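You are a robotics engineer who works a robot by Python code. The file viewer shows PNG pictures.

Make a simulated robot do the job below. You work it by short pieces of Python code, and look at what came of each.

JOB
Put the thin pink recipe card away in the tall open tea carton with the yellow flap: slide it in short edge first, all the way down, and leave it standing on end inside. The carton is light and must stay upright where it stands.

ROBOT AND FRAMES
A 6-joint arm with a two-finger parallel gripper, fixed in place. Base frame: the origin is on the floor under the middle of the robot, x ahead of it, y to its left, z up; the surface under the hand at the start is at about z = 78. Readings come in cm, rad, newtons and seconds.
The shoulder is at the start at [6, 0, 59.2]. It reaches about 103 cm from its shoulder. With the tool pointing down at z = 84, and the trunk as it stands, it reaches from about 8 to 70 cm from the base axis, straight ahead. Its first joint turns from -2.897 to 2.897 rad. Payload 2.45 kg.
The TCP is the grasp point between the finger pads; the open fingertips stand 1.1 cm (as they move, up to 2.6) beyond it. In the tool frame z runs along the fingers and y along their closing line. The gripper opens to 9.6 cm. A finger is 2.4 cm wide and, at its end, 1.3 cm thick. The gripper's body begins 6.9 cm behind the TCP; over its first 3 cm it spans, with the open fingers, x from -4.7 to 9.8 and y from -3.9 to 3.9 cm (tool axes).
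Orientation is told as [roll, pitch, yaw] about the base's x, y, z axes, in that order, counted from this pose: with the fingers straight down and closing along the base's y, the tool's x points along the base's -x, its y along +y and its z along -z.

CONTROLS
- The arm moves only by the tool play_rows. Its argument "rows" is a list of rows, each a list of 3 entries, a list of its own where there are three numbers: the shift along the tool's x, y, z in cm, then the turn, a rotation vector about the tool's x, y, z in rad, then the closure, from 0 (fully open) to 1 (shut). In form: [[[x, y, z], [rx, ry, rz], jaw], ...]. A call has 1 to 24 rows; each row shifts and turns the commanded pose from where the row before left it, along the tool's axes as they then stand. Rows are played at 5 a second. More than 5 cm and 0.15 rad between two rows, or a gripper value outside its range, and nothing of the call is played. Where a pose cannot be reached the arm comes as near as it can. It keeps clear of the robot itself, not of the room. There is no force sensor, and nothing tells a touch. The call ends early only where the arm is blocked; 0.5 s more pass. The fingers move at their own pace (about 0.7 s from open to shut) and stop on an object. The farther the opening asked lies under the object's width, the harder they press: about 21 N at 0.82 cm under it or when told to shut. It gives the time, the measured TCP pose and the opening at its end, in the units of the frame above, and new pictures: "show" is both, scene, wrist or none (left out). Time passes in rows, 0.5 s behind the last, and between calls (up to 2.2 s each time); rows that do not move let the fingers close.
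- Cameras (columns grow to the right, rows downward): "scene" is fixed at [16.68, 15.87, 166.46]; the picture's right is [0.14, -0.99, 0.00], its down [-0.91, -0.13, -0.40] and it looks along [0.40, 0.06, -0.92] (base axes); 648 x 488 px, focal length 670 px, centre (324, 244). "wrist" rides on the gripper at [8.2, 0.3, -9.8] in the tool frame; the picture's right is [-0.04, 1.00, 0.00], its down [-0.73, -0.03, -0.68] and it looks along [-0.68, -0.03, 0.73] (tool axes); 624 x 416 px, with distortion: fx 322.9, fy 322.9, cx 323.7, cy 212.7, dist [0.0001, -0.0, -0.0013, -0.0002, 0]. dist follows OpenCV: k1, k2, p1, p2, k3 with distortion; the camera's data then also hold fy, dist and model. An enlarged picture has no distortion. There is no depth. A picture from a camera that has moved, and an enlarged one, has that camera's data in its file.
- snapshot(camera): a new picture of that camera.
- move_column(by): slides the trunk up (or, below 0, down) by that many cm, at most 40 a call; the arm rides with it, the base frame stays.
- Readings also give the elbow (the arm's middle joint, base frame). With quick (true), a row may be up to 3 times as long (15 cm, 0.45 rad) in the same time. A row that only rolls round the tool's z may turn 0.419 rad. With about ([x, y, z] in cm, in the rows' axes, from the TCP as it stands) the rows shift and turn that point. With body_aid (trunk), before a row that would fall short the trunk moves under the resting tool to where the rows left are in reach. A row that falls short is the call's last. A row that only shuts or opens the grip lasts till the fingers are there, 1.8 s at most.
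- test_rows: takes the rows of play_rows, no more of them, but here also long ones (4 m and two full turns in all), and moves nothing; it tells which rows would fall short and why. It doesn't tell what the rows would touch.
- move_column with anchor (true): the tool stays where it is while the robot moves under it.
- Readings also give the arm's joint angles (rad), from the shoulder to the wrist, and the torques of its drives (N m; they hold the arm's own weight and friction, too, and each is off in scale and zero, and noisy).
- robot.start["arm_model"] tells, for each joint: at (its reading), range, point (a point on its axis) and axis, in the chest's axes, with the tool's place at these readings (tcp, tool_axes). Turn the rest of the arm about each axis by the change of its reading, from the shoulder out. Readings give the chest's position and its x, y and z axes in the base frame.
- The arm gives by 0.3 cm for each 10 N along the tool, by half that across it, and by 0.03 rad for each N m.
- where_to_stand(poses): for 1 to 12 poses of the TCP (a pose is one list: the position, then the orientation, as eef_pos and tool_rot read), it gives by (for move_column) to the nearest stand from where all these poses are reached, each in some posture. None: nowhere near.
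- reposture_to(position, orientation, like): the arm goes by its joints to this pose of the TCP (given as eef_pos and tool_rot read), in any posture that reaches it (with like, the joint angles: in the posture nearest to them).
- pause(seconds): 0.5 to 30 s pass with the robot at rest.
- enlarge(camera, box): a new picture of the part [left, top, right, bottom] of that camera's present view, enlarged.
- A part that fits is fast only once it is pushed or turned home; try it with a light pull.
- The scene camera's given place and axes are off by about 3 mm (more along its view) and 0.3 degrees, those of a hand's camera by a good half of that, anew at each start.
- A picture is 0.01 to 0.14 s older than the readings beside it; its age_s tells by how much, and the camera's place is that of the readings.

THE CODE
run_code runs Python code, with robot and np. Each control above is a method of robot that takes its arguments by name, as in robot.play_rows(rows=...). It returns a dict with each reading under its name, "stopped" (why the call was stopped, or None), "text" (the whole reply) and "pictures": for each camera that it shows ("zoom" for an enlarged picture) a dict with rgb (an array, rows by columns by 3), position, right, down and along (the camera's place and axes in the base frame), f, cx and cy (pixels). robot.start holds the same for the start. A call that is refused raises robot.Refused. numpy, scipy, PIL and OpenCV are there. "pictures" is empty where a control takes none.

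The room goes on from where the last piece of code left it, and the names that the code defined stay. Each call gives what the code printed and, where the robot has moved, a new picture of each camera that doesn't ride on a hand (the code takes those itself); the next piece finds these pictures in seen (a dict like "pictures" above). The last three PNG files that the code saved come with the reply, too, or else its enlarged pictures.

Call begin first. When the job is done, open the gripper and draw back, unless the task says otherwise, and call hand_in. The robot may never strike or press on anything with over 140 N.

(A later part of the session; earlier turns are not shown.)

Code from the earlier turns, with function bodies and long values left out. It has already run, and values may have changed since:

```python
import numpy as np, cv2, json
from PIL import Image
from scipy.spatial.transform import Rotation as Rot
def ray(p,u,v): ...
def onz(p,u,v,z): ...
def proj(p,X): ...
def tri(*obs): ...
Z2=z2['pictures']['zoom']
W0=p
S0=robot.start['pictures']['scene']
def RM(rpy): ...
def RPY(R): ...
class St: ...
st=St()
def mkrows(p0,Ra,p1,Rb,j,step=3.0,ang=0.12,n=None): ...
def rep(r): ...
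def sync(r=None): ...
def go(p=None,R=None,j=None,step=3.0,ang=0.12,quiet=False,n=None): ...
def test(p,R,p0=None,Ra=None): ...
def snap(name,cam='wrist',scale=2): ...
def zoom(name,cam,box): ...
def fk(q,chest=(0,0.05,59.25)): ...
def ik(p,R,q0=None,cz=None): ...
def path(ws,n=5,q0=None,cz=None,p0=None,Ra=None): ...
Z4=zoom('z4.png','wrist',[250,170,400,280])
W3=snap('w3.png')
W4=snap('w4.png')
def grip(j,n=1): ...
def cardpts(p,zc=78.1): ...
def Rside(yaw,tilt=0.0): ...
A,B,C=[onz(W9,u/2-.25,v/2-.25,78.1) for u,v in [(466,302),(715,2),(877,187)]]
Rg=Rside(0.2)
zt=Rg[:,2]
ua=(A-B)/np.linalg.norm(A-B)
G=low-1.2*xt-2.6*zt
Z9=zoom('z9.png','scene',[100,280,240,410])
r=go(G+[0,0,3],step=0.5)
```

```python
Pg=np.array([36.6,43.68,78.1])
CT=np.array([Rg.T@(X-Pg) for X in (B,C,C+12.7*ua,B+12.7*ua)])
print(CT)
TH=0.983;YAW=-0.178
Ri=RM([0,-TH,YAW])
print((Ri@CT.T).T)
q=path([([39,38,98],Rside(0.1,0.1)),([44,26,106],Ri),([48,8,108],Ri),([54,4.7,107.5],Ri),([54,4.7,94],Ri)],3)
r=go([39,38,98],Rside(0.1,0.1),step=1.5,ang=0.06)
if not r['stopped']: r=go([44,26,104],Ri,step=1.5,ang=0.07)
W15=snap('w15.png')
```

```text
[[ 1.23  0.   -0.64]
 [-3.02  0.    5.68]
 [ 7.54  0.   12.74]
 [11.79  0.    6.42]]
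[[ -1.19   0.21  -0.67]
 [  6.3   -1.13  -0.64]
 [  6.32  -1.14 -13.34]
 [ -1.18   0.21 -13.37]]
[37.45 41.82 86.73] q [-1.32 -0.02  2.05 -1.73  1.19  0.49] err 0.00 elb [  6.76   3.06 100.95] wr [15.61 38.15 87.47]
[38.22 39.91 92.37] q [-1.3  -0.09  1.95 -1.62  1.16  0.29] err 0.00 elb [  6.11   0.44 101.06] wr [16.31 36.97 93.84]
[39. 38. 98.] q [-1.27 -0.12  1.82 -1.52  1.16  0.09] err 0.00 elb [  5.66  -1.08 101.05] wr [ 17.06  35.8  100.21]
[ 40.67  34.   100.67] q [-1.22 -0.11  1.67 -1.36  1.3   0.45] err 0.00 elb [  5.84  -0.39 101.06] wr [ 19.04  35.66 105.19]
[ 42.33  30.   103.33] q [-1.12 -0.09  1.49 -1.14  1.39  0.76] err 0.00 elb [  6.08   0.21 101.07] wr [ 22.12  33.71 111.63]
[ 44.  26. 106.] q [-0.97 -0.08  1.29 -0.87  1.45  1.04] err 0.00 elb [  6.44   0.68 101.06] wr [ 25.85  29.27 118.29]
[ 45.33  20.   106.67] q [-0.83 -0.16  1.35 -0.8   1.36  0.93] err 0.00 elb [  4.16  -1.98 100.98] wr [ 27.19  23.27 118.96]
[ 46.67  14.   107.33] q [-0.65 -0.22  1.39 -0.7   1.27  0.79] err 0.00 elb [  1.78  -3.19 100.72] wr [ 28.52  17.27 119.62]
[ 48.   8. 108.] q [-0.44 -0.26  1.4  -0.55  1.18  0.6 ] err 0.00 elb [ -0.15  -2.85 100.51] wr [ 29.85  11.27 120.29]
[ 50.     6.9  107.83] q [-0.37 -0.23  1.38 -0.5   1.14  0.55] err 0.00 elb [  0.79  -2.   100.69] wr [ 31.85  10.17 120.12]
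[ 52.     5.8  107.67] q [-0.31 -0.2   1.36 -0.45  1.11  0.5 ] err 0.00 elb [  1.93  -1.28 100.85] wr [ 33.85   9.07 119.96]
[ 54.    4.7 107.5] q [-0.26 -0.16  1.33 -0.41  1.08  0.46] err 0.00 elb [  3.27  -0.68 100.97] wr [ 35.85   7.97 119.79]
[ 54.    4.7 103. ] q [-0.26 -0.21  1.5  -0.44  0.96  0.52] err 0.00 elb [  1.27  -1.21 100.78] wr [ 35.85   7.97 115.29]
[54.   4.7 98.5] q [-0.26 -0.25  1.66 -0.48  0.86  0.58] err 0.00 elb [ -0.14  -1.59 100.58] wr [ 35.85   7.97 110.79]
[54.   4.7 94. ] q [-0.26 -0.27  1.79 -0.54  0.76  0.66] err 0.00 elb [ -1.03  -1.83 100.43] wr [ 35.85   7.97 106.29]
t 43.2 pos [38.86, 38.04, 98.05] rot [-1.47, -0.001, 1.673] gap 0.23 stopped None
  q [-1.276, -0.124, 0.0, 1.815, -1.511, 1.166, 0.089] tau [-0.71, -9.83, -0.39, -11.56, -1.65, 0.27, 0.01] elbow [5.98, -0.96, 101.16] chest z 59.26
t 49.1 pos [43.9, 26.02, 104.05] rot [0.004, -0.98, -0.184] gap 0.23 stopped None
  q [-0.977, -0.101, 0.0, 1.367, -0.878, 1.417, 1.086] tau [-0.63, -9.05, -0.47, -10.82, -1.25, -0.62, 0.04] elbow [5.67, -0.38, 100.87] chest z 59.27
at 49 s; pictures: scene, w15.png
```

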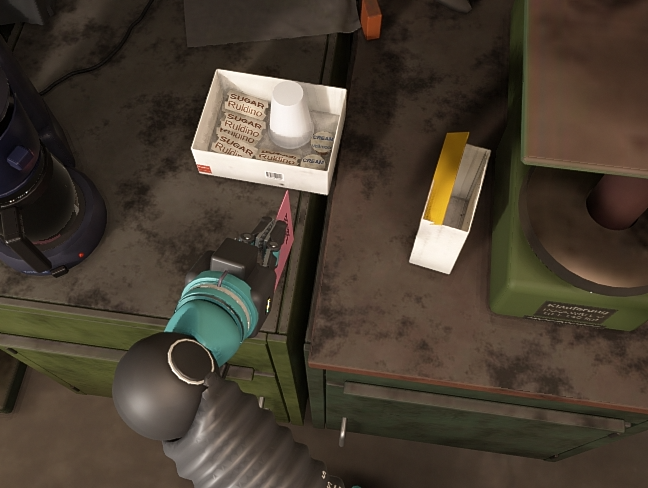

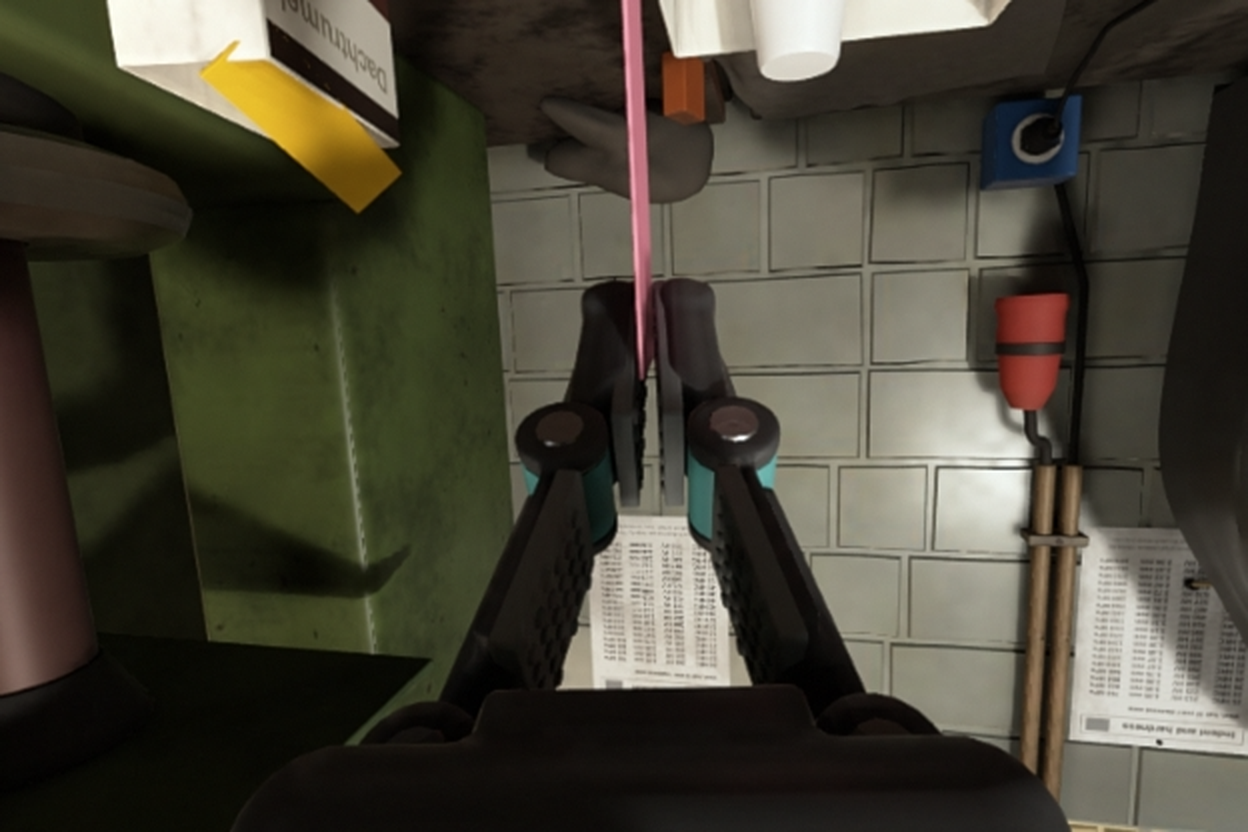

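```python
Z13=zoom('z13.png','wrist',[40,0,220,120])
U=np.array([np.cos(YAW),np.sin(YAW),0]);N=np.array([-np.sin(YAW),np.cos(YAW),0]);EZ=np.array([0,0,1.])
P0=np.array([53.64,3.5,91.94])
def cp(u,n,h): return P0+u*U+n*N+h*EZ
def toc(X): d=np.array(X)-P0; return np.array([d@U,d@N,d[2]])
r=go([41,16,102],Ri,step=1.5)
r=go(cp(-11.5,1.75,8),Ri,step=1.5)
W16=snap('w16.png')
Z14=zoom('z14.png','wrist',[240,0,400,110])
Z15=zoom('z15.png','scene',[380,120,560,350])
```

```text
t 51.1 pos [40.85, 15.87, 101.87] rot [0.004, -0.98, -0.182] gap 0.23 stopped None
  q [-0.852, -0.346, 0.0, 1.634, -0.829, 1.312, 1.021] tau [-1.01, -3.2, -0.3, -10.94, -1.29, -0.56, 0.06] elbow [-0.93, -8.04, 99.61] chest z 59.27
t 52.8 pos [42.68, 7.17, 99.91] rot [0.004, -0.98, -0.182] gap 0.23 stopped None
  q [-0.515, -0.459, 0.0, 1.766, -0.646, 1.079, 0.777] tau [-0.98, -0.97, -0.19, -11.39, -1.01, -0.81, 0.05] elbow [-6.97, -7.16, 98.34] chest z 59.27
at 53 s; pictures: scene, w16.png, z14.png, z15.png
```

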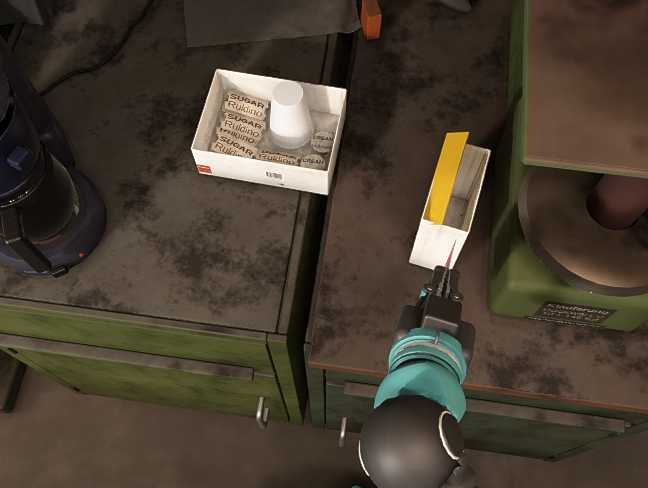

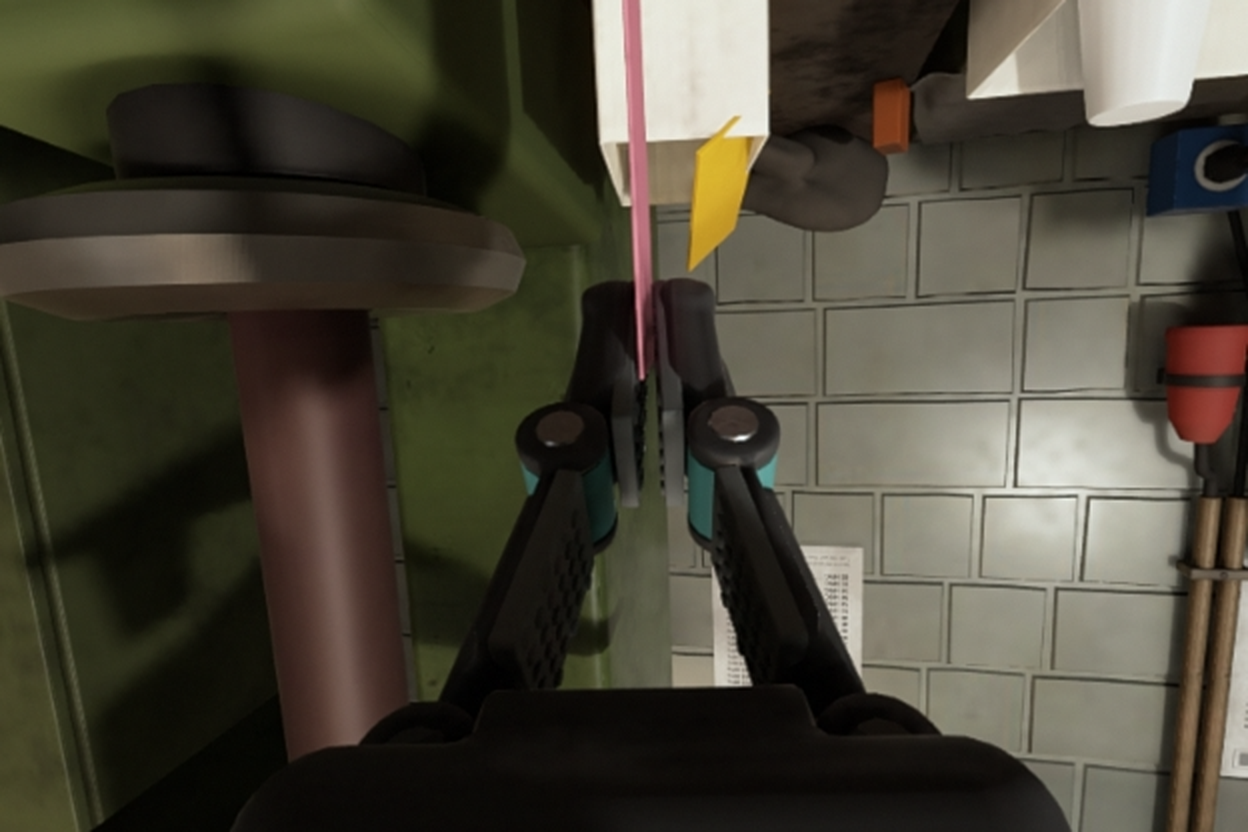

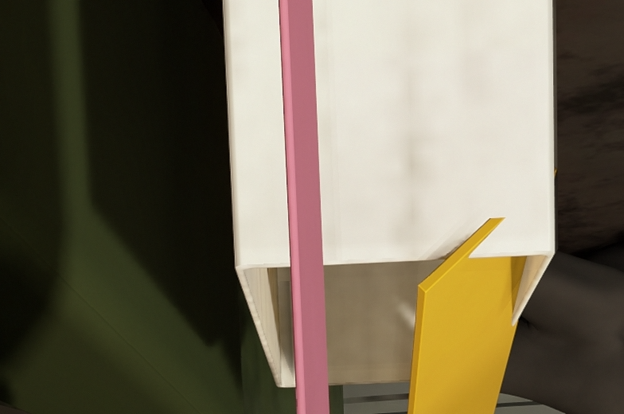

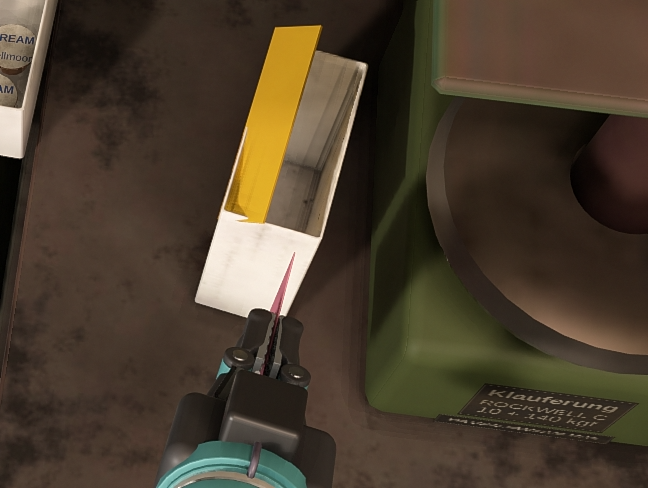

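```python
h=lambda u,v:(u/2-.25,v/2-.25)
pts={'near right':[(Z14,236,267),(Z4,180,140),(W15,*h(117,67)),(W0,415,238)],
'near left':[(Z14,555,252),(Z4,426,148),(W15,*h(270,58)),(W4,*h(63,691))],
'far right':[(Z14,277,387),(Z4,163,267),(W0,375,325)],
'flap near top':[(Z14,419,286),(Z4,324,162),(W15,*h(201,74))],
'flap far top':[(W16,*h(688,271)),(Z4,270,375),(W15,*h(358,213)),(W3,*h(525,107))],
'flap far hinge':[(W16,*h(737,226)),(Z4,346,313),(W15,*h(402,173)),(W3,*h(571,56))]}
for k,v in pts.items():
    X,e=tri(*v);print(k,X,toc(X),e)
print('wheel',tri((W16,*h(526,262)),(W15,*h(193,215))))
# card edges in tool frame
Pm=np.array(st.last['eef_pos']);Rm=RM(st.last['tool_rot'])
def toolray(p,u,v):
    o,d=ray(p,u,v);return Rm.T@(o-Pm),Rm.T@d
def edgey(p,u,v,X0,X1):
    o,d=toolray(p,u,v);M=np.array([[d[0],-(X1-X0)[0]],[d[2],-(X1-X0)[2]]]);t,s=np.linalg.solve(M,(X0-o)[[0,2]]);return o+t*d,s
print('near edge',edgey(Z14,282,0,CT[0],CT[3]),edgey(Z14,298,413,CT[0],CT[3]))
print('far edge',edgey(Z14,313,0,CT[1],CT[2]),edgey(Z14,329,413,CT[1],CT[2]))
print('top far corner',toolray(W16,*h(642,379)))
X,e=tri((W16,*h(642,379)),(Z15,294,251));print(Rm.T@(X-Pm),e)
print('scene bias at rim',onz(Z15,322,237,91.94)-P0)
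```

```text
near right [53.56  3.47 92.  ] [-0.07 -0.05  0.06] [0.03, 0.07, 0.09, 0.09]
near left [54.85  9.34 91.86] [ 0.16  5.97 -0.08] [0.05, 0.04, 0.14, 0.19]
far right [65.39  1.41 92.1 ] [11.93  0.02  0.16] [0.0, 0.0, 0.01]
flap near top [53.92  6.88 92.53] [-0.32  3.38  0.59] [0.02, 0.04, 0.04]
flap far top [65.48  4.86 95.71] [11.41  3.43  3.77] [0.06, 0.05, 0.1, 0.12]
flap far hinge [66.19  7.37 93.57] [11.67  6.03  1.63] [0.21, 0.06, 0.14, 0.19]
wheel (array([62.69, -3.26, 95.37]), [0.38, 0.38])
near edge (array([ 6.32, -0.17,  2.76]), np.float64(0.48186204349620637)) (array([ 3.43, -0.15,  0.83]), np.float64(0.2082120271489616))
far edge (array([ 4.92, -0.01, 10.99]), np.float64(0.7524539651466269)) (array([0.14, 0.03, 7.79]), np.float64(0.29936177758031907))
top far corner (array([ 8.41,  0.28, -9.79]), array([-0.62, -0.03,  0.78]))
[-3.23 -0.32  4.76] [0.01, 0.01]
scene bias at rim [-0.44 -0.41  0.  ]
at 53 s; pictures: none, as the robot has not moved
```

```python
q=path([(cp(-11.5,1.8,14.8),Ri),(cp(2.5,1.8,14.8),Ri)],2)
r=go(cp(-11.5,1.85,14.8),Ri,step=1.5)
r=go(cp(-7.5,1.85,14.8),Ri,step=1.0)
def cardw(r=None):
    r=r or st.last
    return np.array(r['eef_pos'])+(RM(r['tool_rot'])@CT.T).T
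print([toc(X) for X in cardw()])
Z16=zoom('z16.png','scene',[400,120,540,300])
bias=np.array([-0.44,-0.41,0])
print([proj(Z16,X+bias) for X in cardw()])
```

```text
[ 42.64   7.28 103.34] q [-0.52 -0.42  1.65 -0.63  1.15  0.72] err 0.00 elb [-5.73 -6.63 98.82] wr [ 24.49  10.55 115.63]
[ 42.64   7.31 106.74] q [-0.52 -0.39  1.52 -0.61  1.22  0.67] err 0.00 elb [-4.36 -5.86 99.33] wr [ 24.49  10.58 119.03]
[ 49.53   6.07 106.74] q [-0.35 -0.26  1.44 -0.49  1.11  0.55] err 0.00 elb [ -0.43  -2.31 100.5 ] wr [ 31.38   9.34 119.03]
[ 56.42   4.83 106.74] q [-0.24 -0.12  1.31 -0.4   1.05  0.45] err 0.00 elb [  5.12  -0.18 101.06] wr [ 38.27   8.1  119.03]
t 54.3 pos [42.65, 7.21, 106.64] rot [0.004, -0.98, -0.182] gap 0.23 stopped None
  q [-0.515, -0.384, 0.0, 1.52, -0.6, 1.216, 0.668] tau [-0.85, -2.33, -0.49, -10.47, -1.0, -1.04, 0.05] elbow [-4.08, -5.8, 99.44] chest z 59.26
t 55.6 pos [46.45, 6.61, 106.57] rot [0.004, -0.98, -0.182] gap 0.23 stopped None
  q [-0.415, -0.319, 0.0, 1.482, -0.536, 1.147, 0.6] tau [-1.0, -4.21, -0.36, -10.46, -0.89, -1.12, 0.1] elbow [-2.51, -3.88, 99.93] chest z 59.27
[array([-8.84,  1.79, 13.97]), array([-1.23,  1.78, 13.98]), array([-1.25,  1.81,  1.28]), array([-8.86,  1.82,  1.27])]
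[array([293.55, 337.76]), array([341.05, 163.32]), array([280.79, 303.56]), array([238.15, 457.16])]
at 56 s; pictures: scene, z16.png
```

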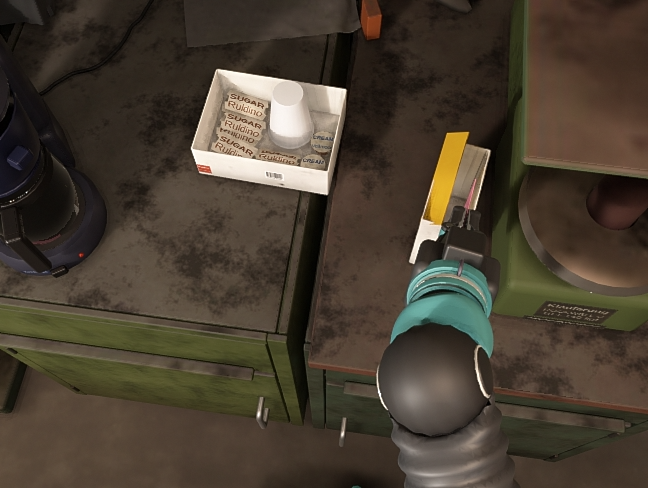

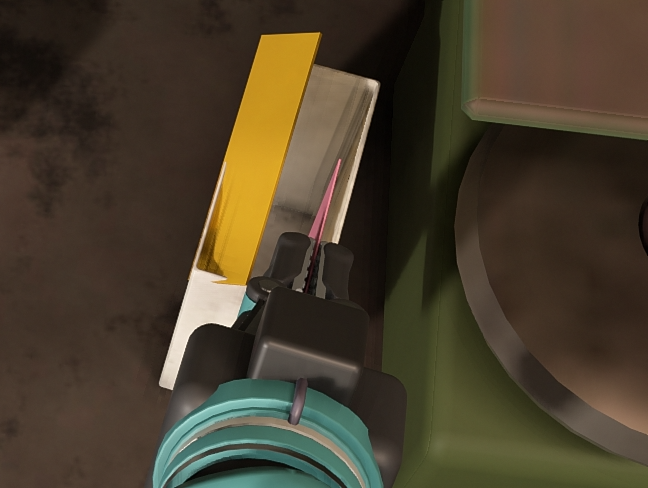

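```python
r=go(cp(-3,1.85,14.8),Ri,step=0.8)
Z17=zoom('z17.png','scene',[400,100,560,300])
r=go(cp(2.7,1.85,14.7),Ri,step=0.8)
print([toc(X) for X in cardw()])
Z18=zoom('z18.png','scene',[400,80,560,280])
W17=snap('w17.png')
```

```text
t 57.2 pos [50.97, 5.73, 106.68] rot [0.004, -0.98, -0.182] gap 0.23 stopped None
  q [-0.325, -0.232, 0.0, 1.41, -0.468, 1.093, 0.525] tau [-0.18, -6.13, -0.43, -10.48, -0.66, -1.13, -0.01] elbow [0.51, -1.62, 100.57] chest z 59.27
t 59.3 pos [56.64, 4.74, 106.51] rot [0.004, -0.98, -0.182] gap 0.23 stopped None
  q [-0.239, -0.115, 0.0, 1.309, -0.4, 1.045, 0.454] tau [-0.38, -9.29, -0.39, -11.16, -0.57, -1.22, 0.0] elbow [5.03, -0.31, 100.88] chest z 59.27
[array([ 1.52,  1.75, 13.91]), array([ 9.13,  1.75, 13.92]), array([9.11, 1.78, 1.22]), array([1.5 , 1.78, 1.21])]
at 59 s; pictures: scene, z17.png, z18.png, w17.png
```

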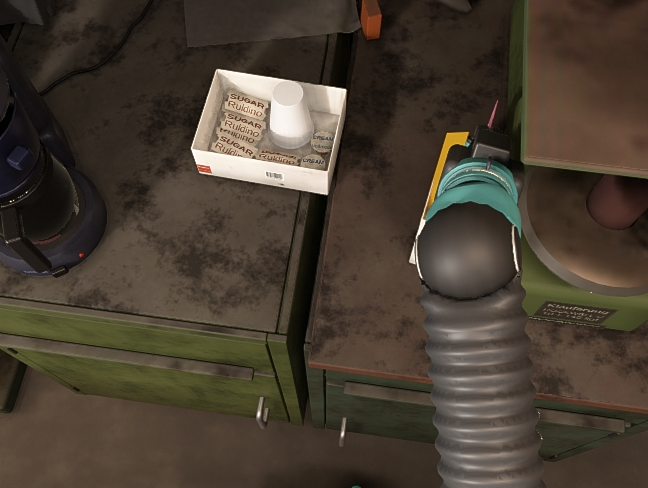

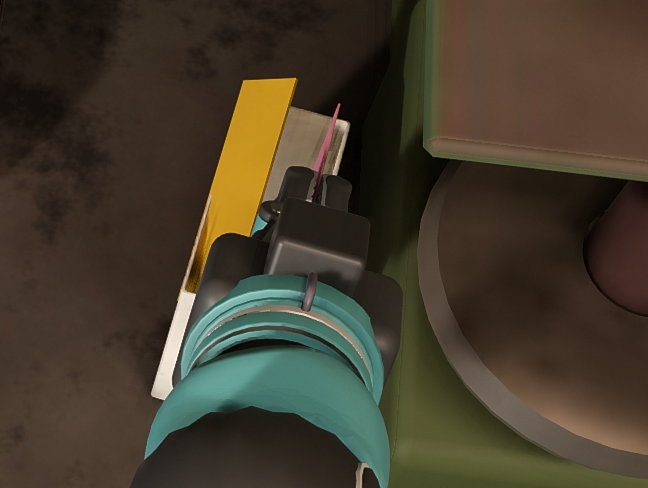

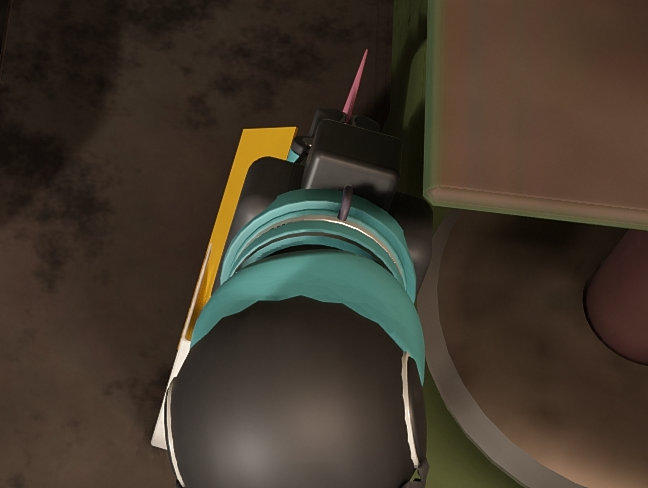

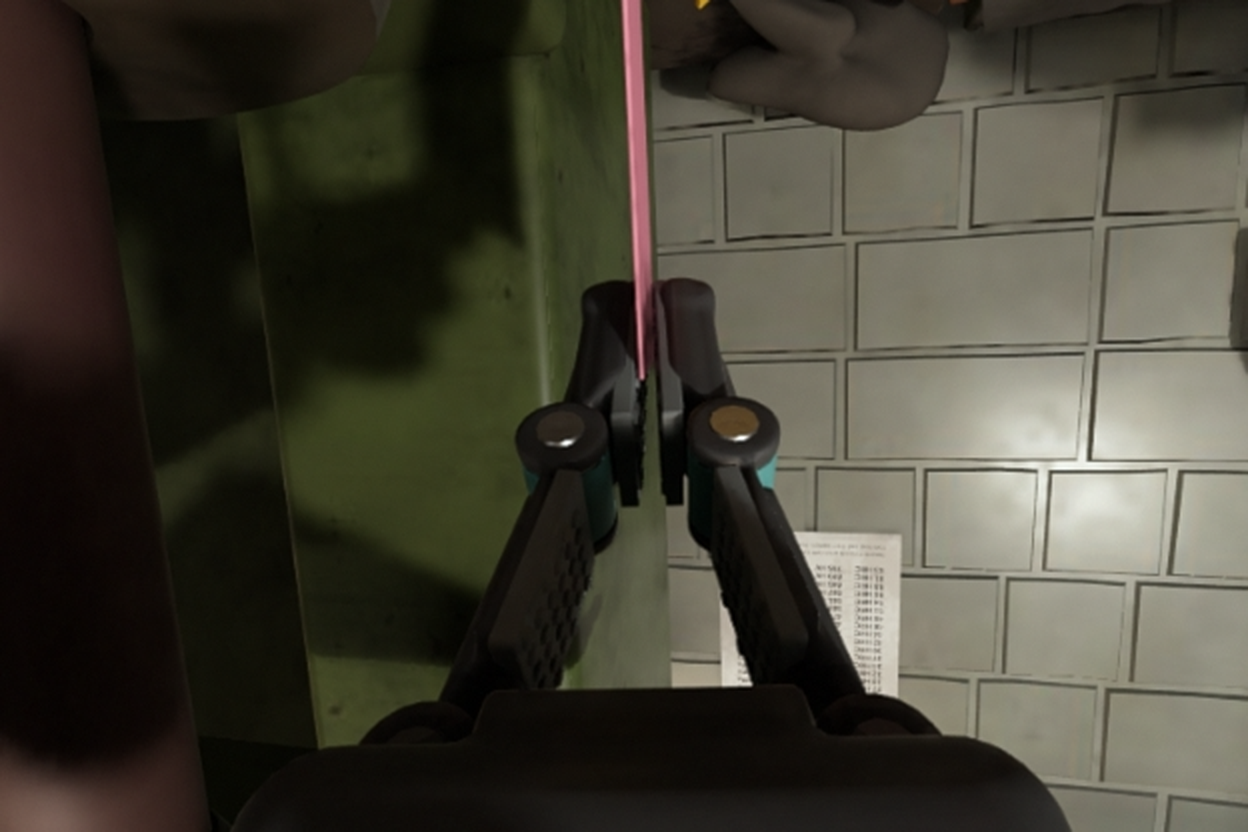

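```python
r=go(cp(2.7,1.85,12.4),Ri,step=0.5)
Z19=zoom('z19.png','scene',[400,80,560,280])
r=go(cp(2.7,1.85,8.5),Ri,step=0.6)
print([toc(X) for X in cardw()])
Z20=zoom('z20.png','scene',[400,80,560,280])
W18=snap('w18.png')
```

```text
t 60.8 pos [56.55, 4.78, 104.28] rot [0.004, -0.98, -0.182] gap 0.23 stopped None
  q [-0.244, -0.141, 0.0, 1.4, -0.419, 0.988, 0.487] tau [-0.25, -8.64, -0.34, -11.53, -0.57, -1.03, 0.01] elbow [3.92, -0.25, 101.03] chest z 59.27
t 62.5 pos [56.5, 4.64, 100.44] rot [0.004, -0.98, -0.184] gap 0.23 stopped None
  q [-0.239, -0.176, 0.0, 1.538, -0.449, 0.892, 0.538] tau [-0.44, -9.08, -0.34, -11.57, -0.68, -1.2, 0.06] elbow [2.77, -0.73, 100.82] chest z 59.27
[array([1.4 , 1.63, 7.84]), array([9.01, 1.61, 7.85]), array([ 8.99,  1.64, -4.85]), array([ 1.38,  1.66, -4.86])]
at 62 s; pictures: scene, z19.png, z20.png, w18.png
```

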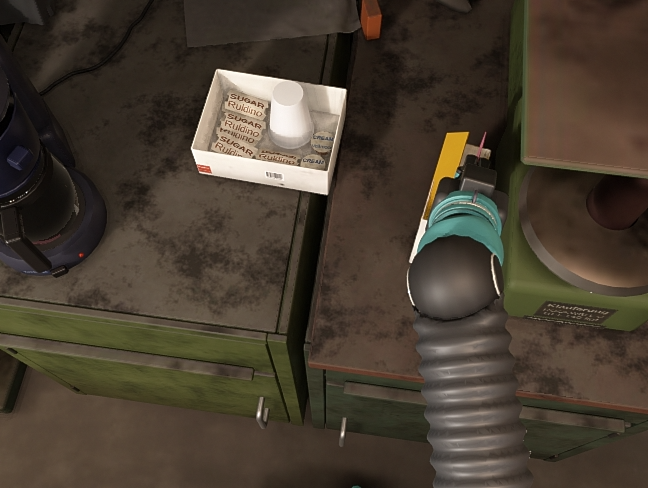

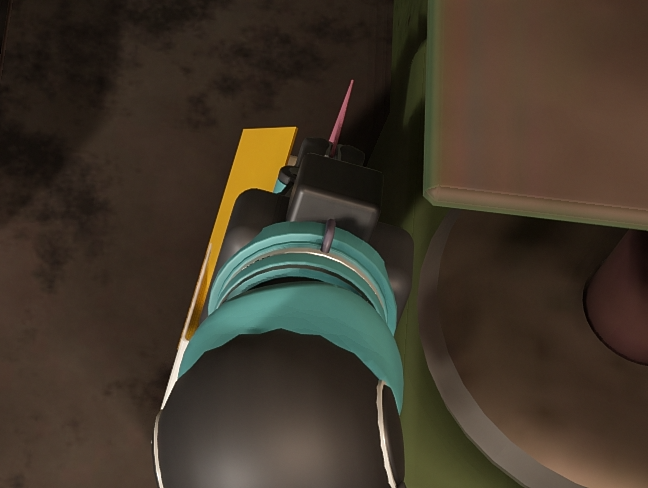

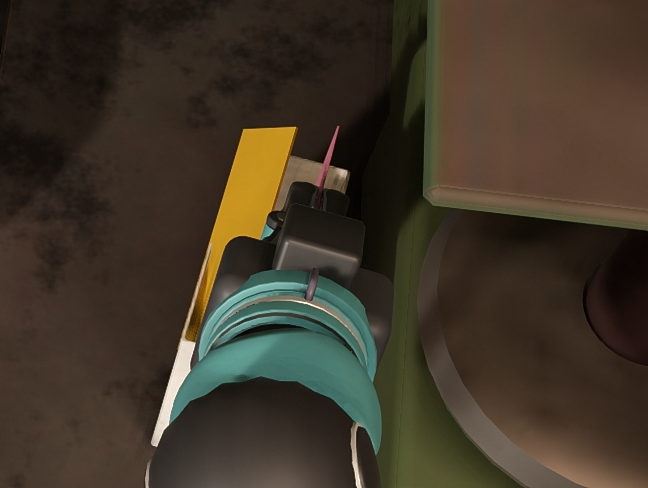

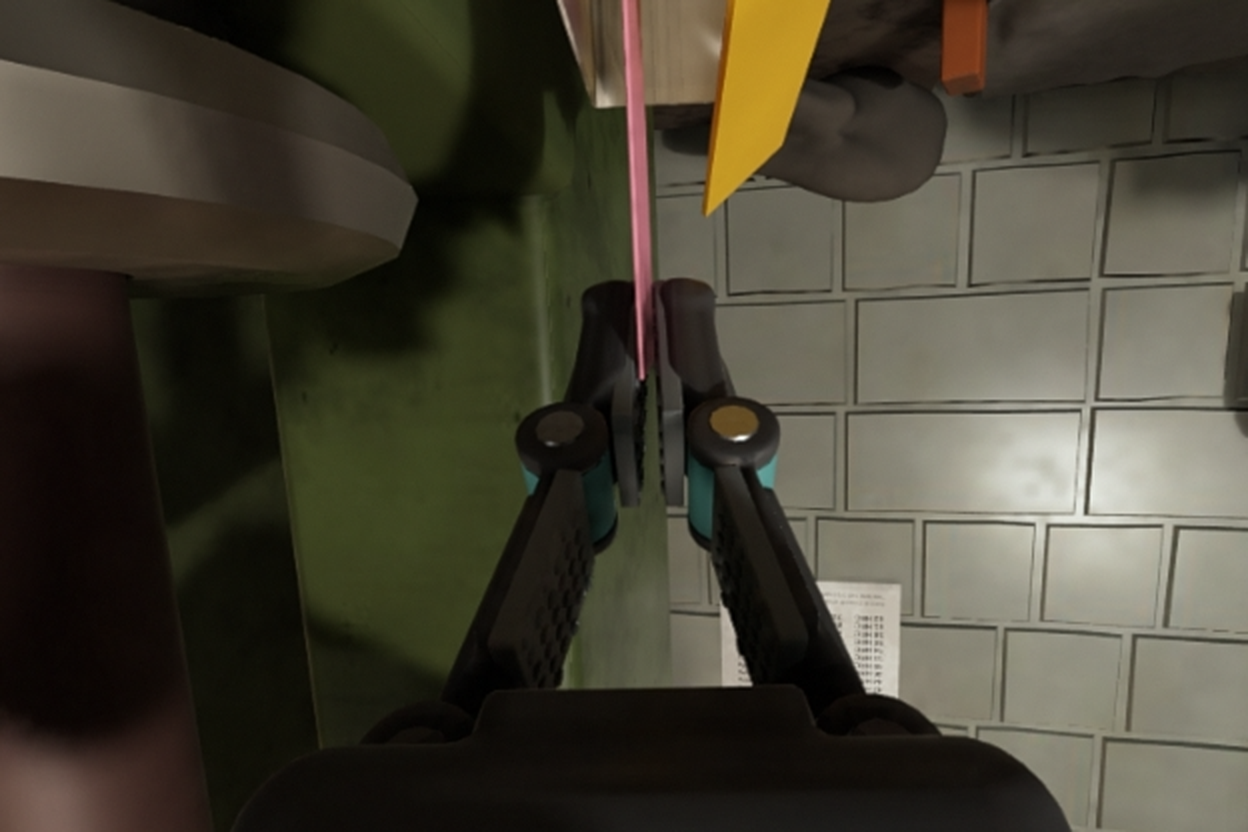

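```python
Rl=Rot.from_rotvec(0.06*U).as_matrix()@Ri
r=go(cp(2.8,1.35,4.5),Rl,step=0.5)
print([toc(X) for X in cardw()])
Z21=zoom('z21.png','scene',[400,110,540,290])
W19=snap('w19.png')
```

```text
t 64.5 pos [56.56, 4.31, 96.47] rot [0.109, -0.979, -0.272] gap 0.23 stopped None
  q [-0.209, -0.211, 0.0, 1.679, -0.422, 0.764, 0.586] tau [-0.09, -8.4, -0.53, -12.24, -0.53, -1.14, 0.02] elbow [1.32, -0.93, 100.3] chest z 59.26
[array([1.52, 1.36, 3.87]), array([9.13, 1.33, 3.89]), array([ 9.13,  2.1 , -8.79]), array([ 1.52,  2.13, -8.81])]
at 65 s; pictures: scene, z21.png, w19.png
```

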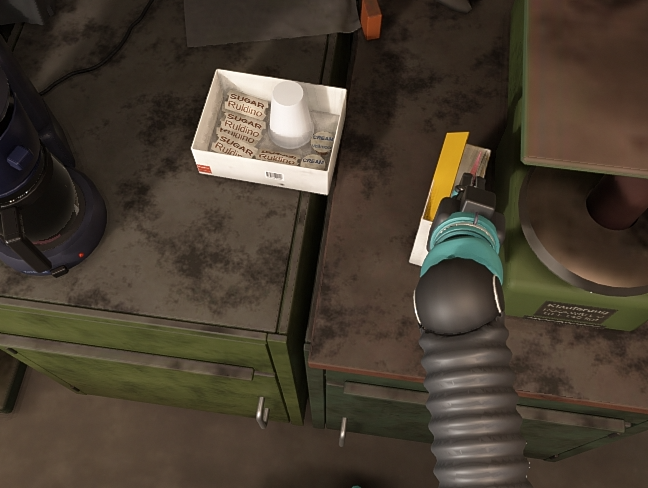

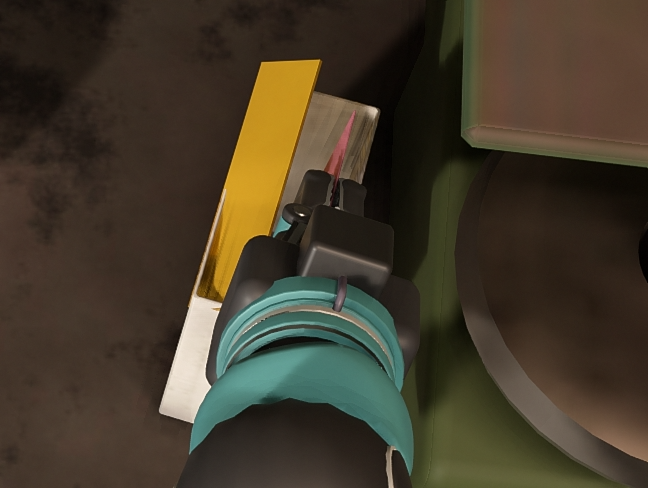

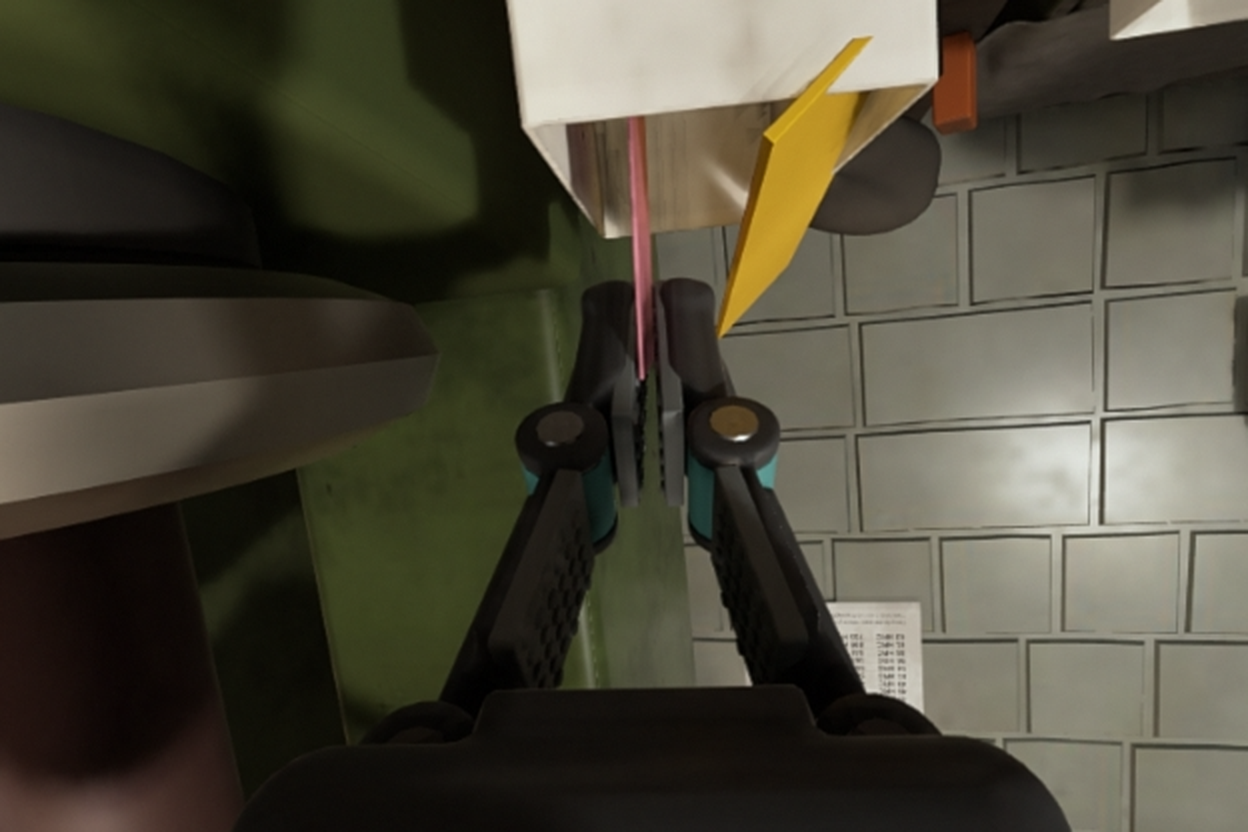

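```python
r=go(cp(2.8,1.35,2.85),Rl,step=0.3)
print([toc(X) for X in cardw()])
Z22=zoom('z22.png','scene',[400,110,540,290])
W20=snap('w20.png')
Z23=zoom('z23.png','wrist',[240,80,440,230])
```

```text
t 66.2 pos [56.48, 4.16, 94.66] rot [0.11, -0.979, -0.271] gap 0.23 stopped None
  q [-0.209, -0.22, 0.0, 1.731, -0.442, 0.724, 0.613] tau [-0.22, -7.85, -0.52, -12.35, -0.52, -1.14, 0.02] elbow [0.93, -1.22, 100.72] chest z 59.27
[array([1.46, 1.2 , 2.06]), array([9.08, 1.18, 2.08]), array([  9.08,   1.96, -10.6 ]), array([  1.47,   1.97, -10.62])]
at 66 s; pictures: scene, z22.png, w20.png, z23.png
```

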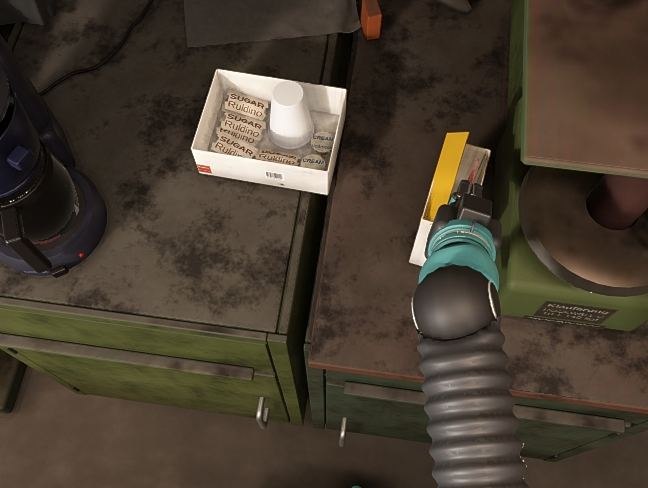

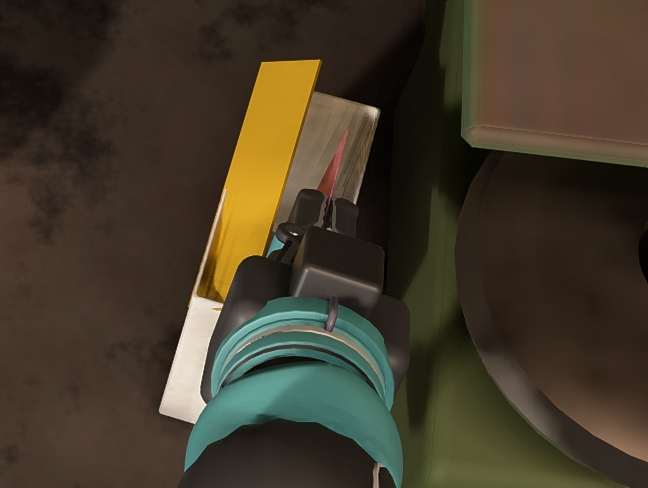

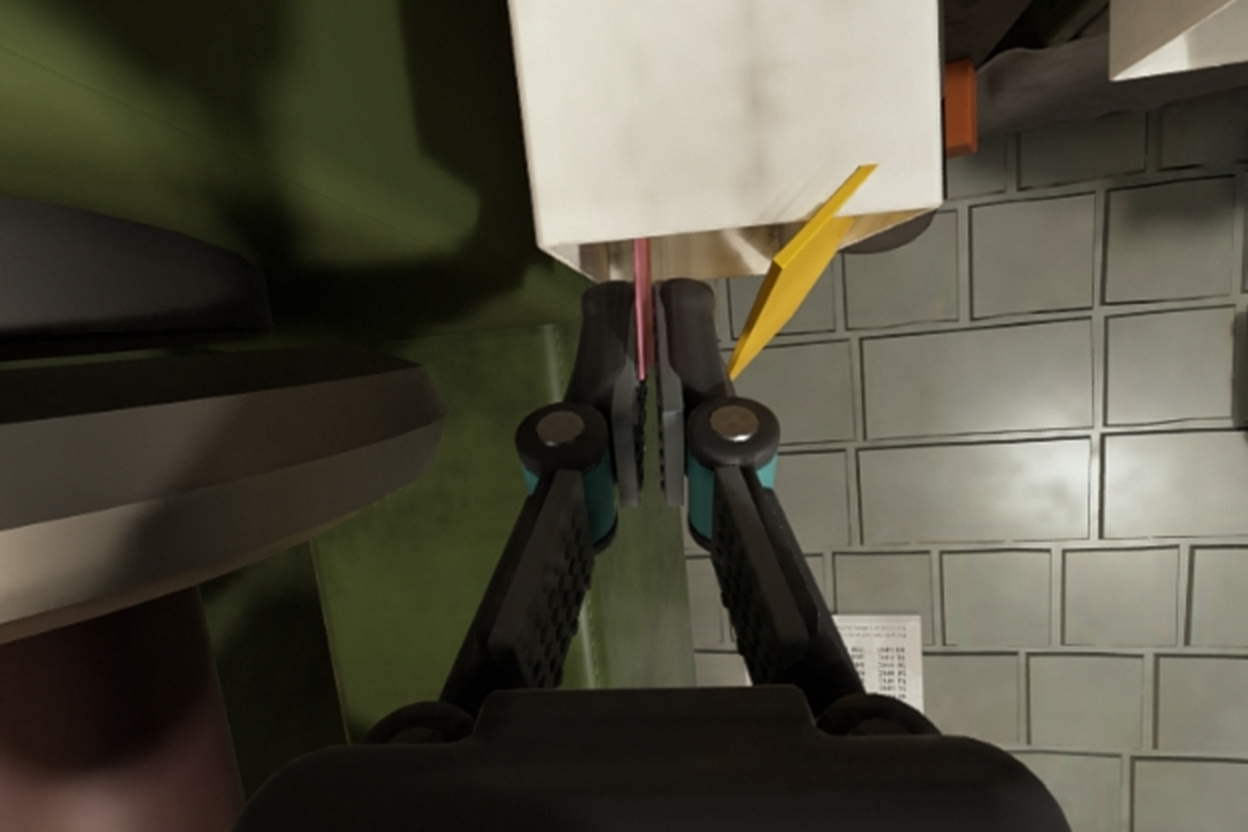

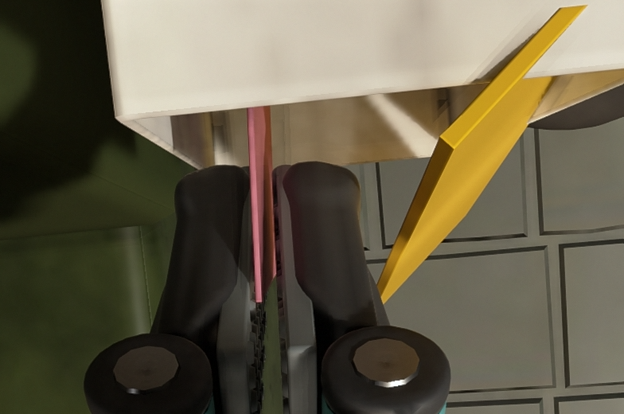

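```python
r=grip(0.925,4)
r=robot.pause(seconds=1.0)
Z24=zoom('z24.png','scene',[400,110,540,290])
W21=snap('w21.png')
```

```text
t 67.1 pos [56.5, 4.18, 94.64] rot [0.11, -0.979, -0.271] gap 0.64 stopped None
  q [-0.209, -0.22, 0.0, 1.731, -0.443, 0.724, 0.613] tau [-0.6, -7.88, -0.41, -11.98, -0.58, -1.07, 0.04] elbow [0.93, -1.22, 100.72] chest z 59.27
at 68 s; pictures: scene, z24.png, w21.png
```

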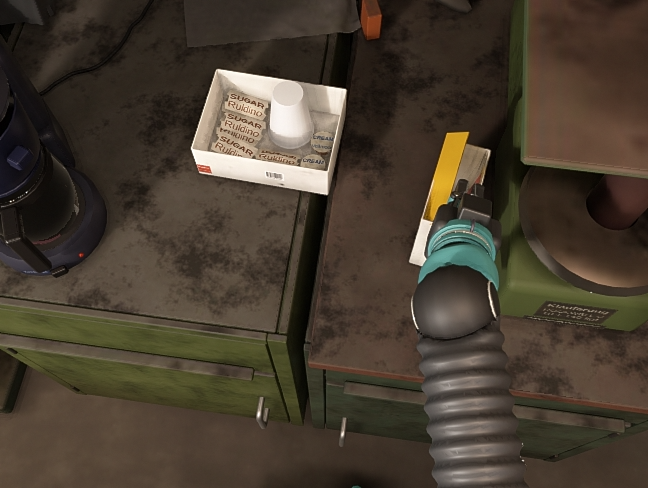

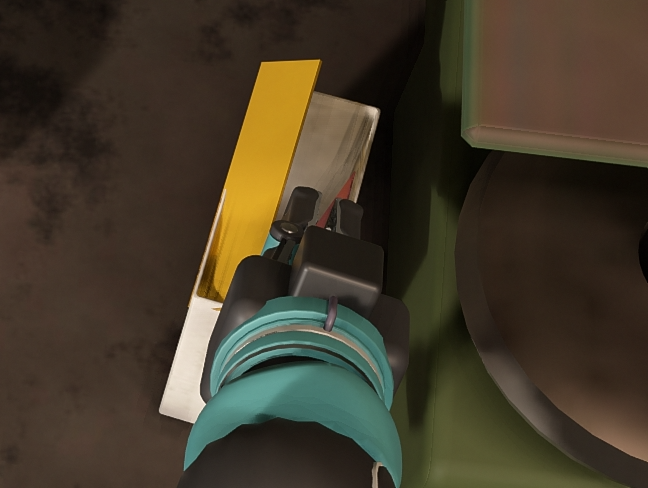

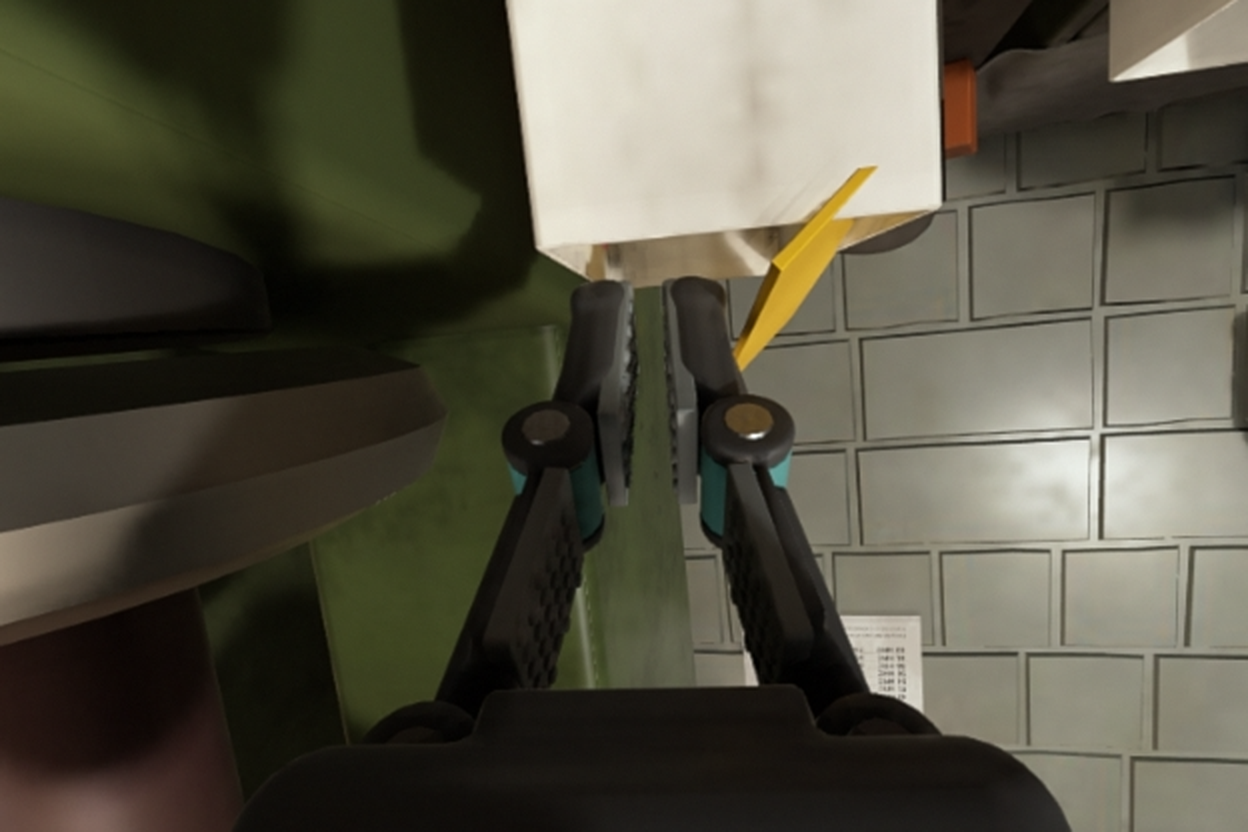

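```python
r=go(cp(1.5,1.25,7),Rl,step=0.7)
r=go(cp(-8,4,9),Ri,step=1.5)
r=go([40,18,100],RM([0,-0.7,-0.35]),step=2)
r=grip(0.0)
Z25=zoom('z25.png','scene',[395,120,515,285])
W22=snap('w22.png')
```

```text
t 70.0 pos [55.24, 4.3, 98.84] rot [0.109, -0.979, -0.271] gap 0.59 stopped None
  q [-0.218, -0.227, 0.0, 1.628, -0.405, 0.829, 0.559] tau [-0.51, -7.5, -0.52, -12.08, -0.49, -1.02, -0.01] elbow [0.69, -1.41, 100.75] chest z 59.27
t 71.7 pos [46.38, 8.66, 100.98] rot [0.003, -0.987, -0.183] gap 0.59 stopped None
  q [-0.494, -0.358, 0.0, 1.669, -0.639, 1.063, 0.764] tau [-0.8, -3.02, -0.4, -11.57, -0.93, -0.83, -0.02] elbow [-3.48, -5.35, 99.61] chest z 59.27
t 73.3 pos [39.71, 17.96, 99.81] rot [0.002, -0.698, -0.353] gap 0.59 stopped None
  q [-0.843, -0.202, 0.0, 1.443, -0.641, 1.593, 1.077] tau [-0.43, -6.5, -0.51, -10.64, -1.04, -0.37, 0.0] elbow [3.03, -3.36, 100.93] chest z 59.27
t 74.2 pos [39.74, 17.91, 99.77] rot [0.001, -0.696, -0.353] gap 9.58 stopped None
  q [-0.841, -0.202, 0.0, 1.445, -0.639, 1.593, 1.077] tau [-0.25, -6.94, -0.36, -10.04, -1.04, -0.53, 0.09] elbow [3.02, -3.39, 100.6] chest z 59.26
at 74 s; pictures: scene, z25.png, w22.png
```

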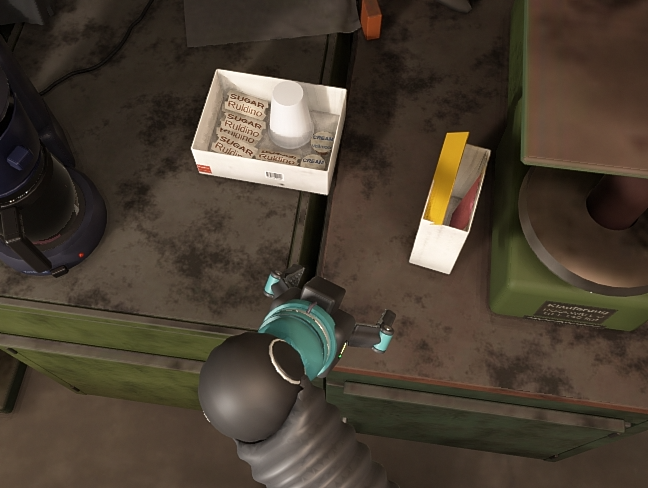

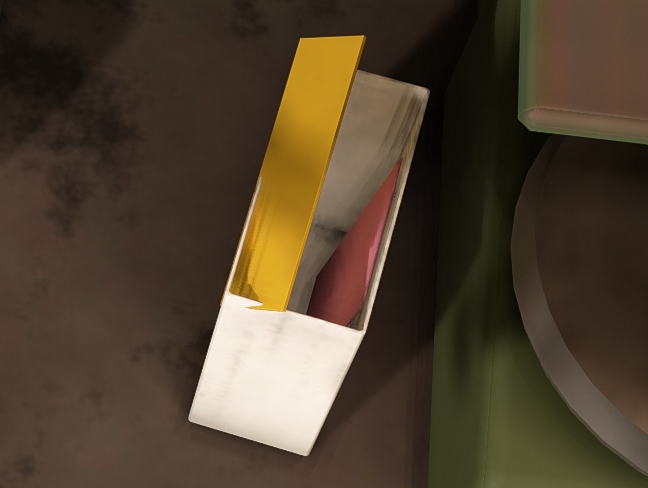

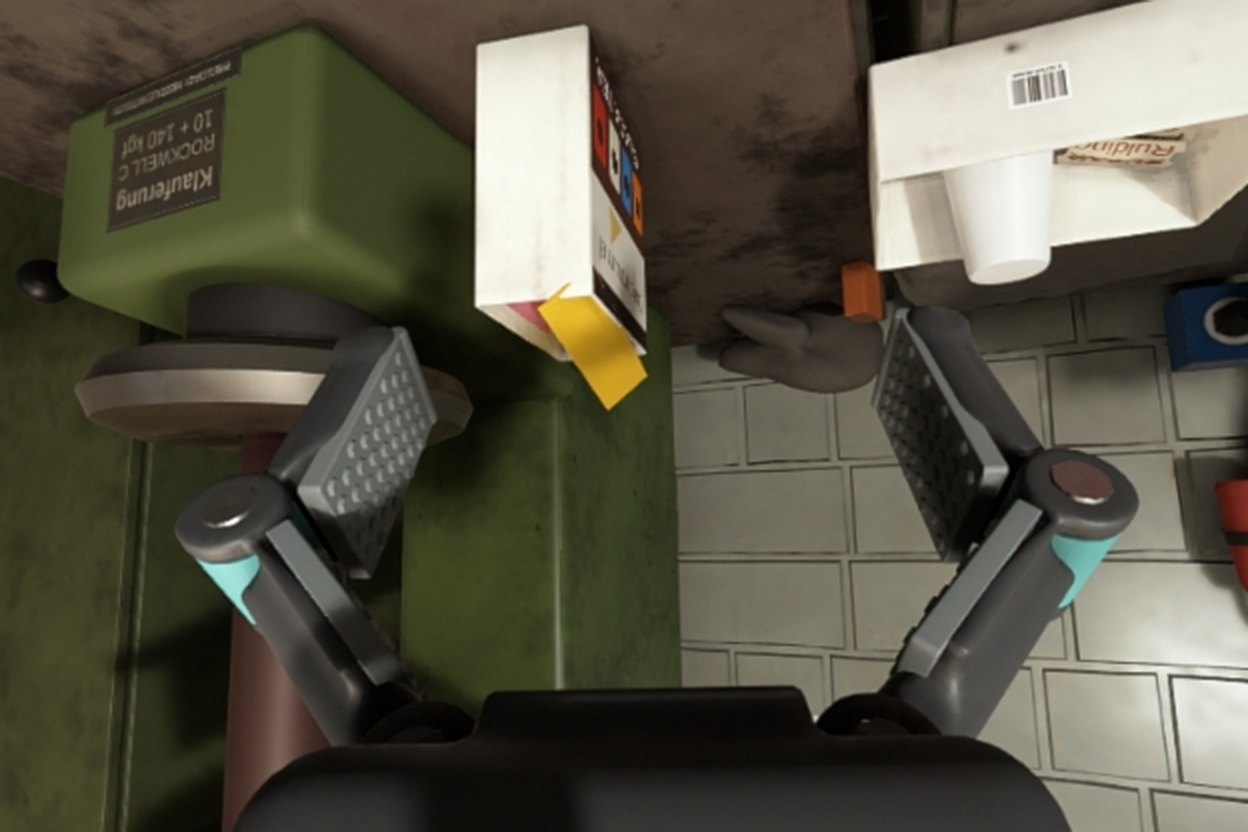

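```python
robot.pause(seconds=3)
Z26=zoom('z26.png','scene',[360,115,580,285])
b=onz(Z25,315,279,78.2)-bias;t=onz(Z25,401,159,90.75)-bias
print('bottom far',toc(b),'top far',toc(t),'len',np.linalg.norm(t-b),'lean deg',np.degrees(np.arccos((t-b)[2]/np.linalg.norm(t-b))))
print('carton corners now',onz(Z25,189,420,78),onz(Z25,307,457,78),onz(Z25,430,89,92),'start',onz(Z2,150,422,78),onz(Z2,265,457,78),onz(Z2,383,101,92))
Image.fromarray(cv2.addWeighted(Z26['rgb'],0.5,Z2['rgb'],0.5,0)).save('blend.png')
S1=robot.snapshot(camera='scene')['pictures']['scene']
Image.fromarray(np.clip(np.abs(S1['rgb'].astype(int)-S0['rgb'])*3,0,255).astype(np.uint8)).save('diff.png')
```

```text
bottom far [  8.99   1.91 -13.74] top far [ 9.15  0.33 -1.19] len 12.64889312815649 lean deg 7.16931705371813
carton corners now [54.07  8.87 78.  ] [52.96  3.12 78.  ] [65.2   0.94 92.  ] start [54.08  8.87 78.  ] [53.01  3.09 78.  ] [65.18  0.97 92.  ]
at 77 s; pictures: scene, z26.png, blend.png, diff.png
```

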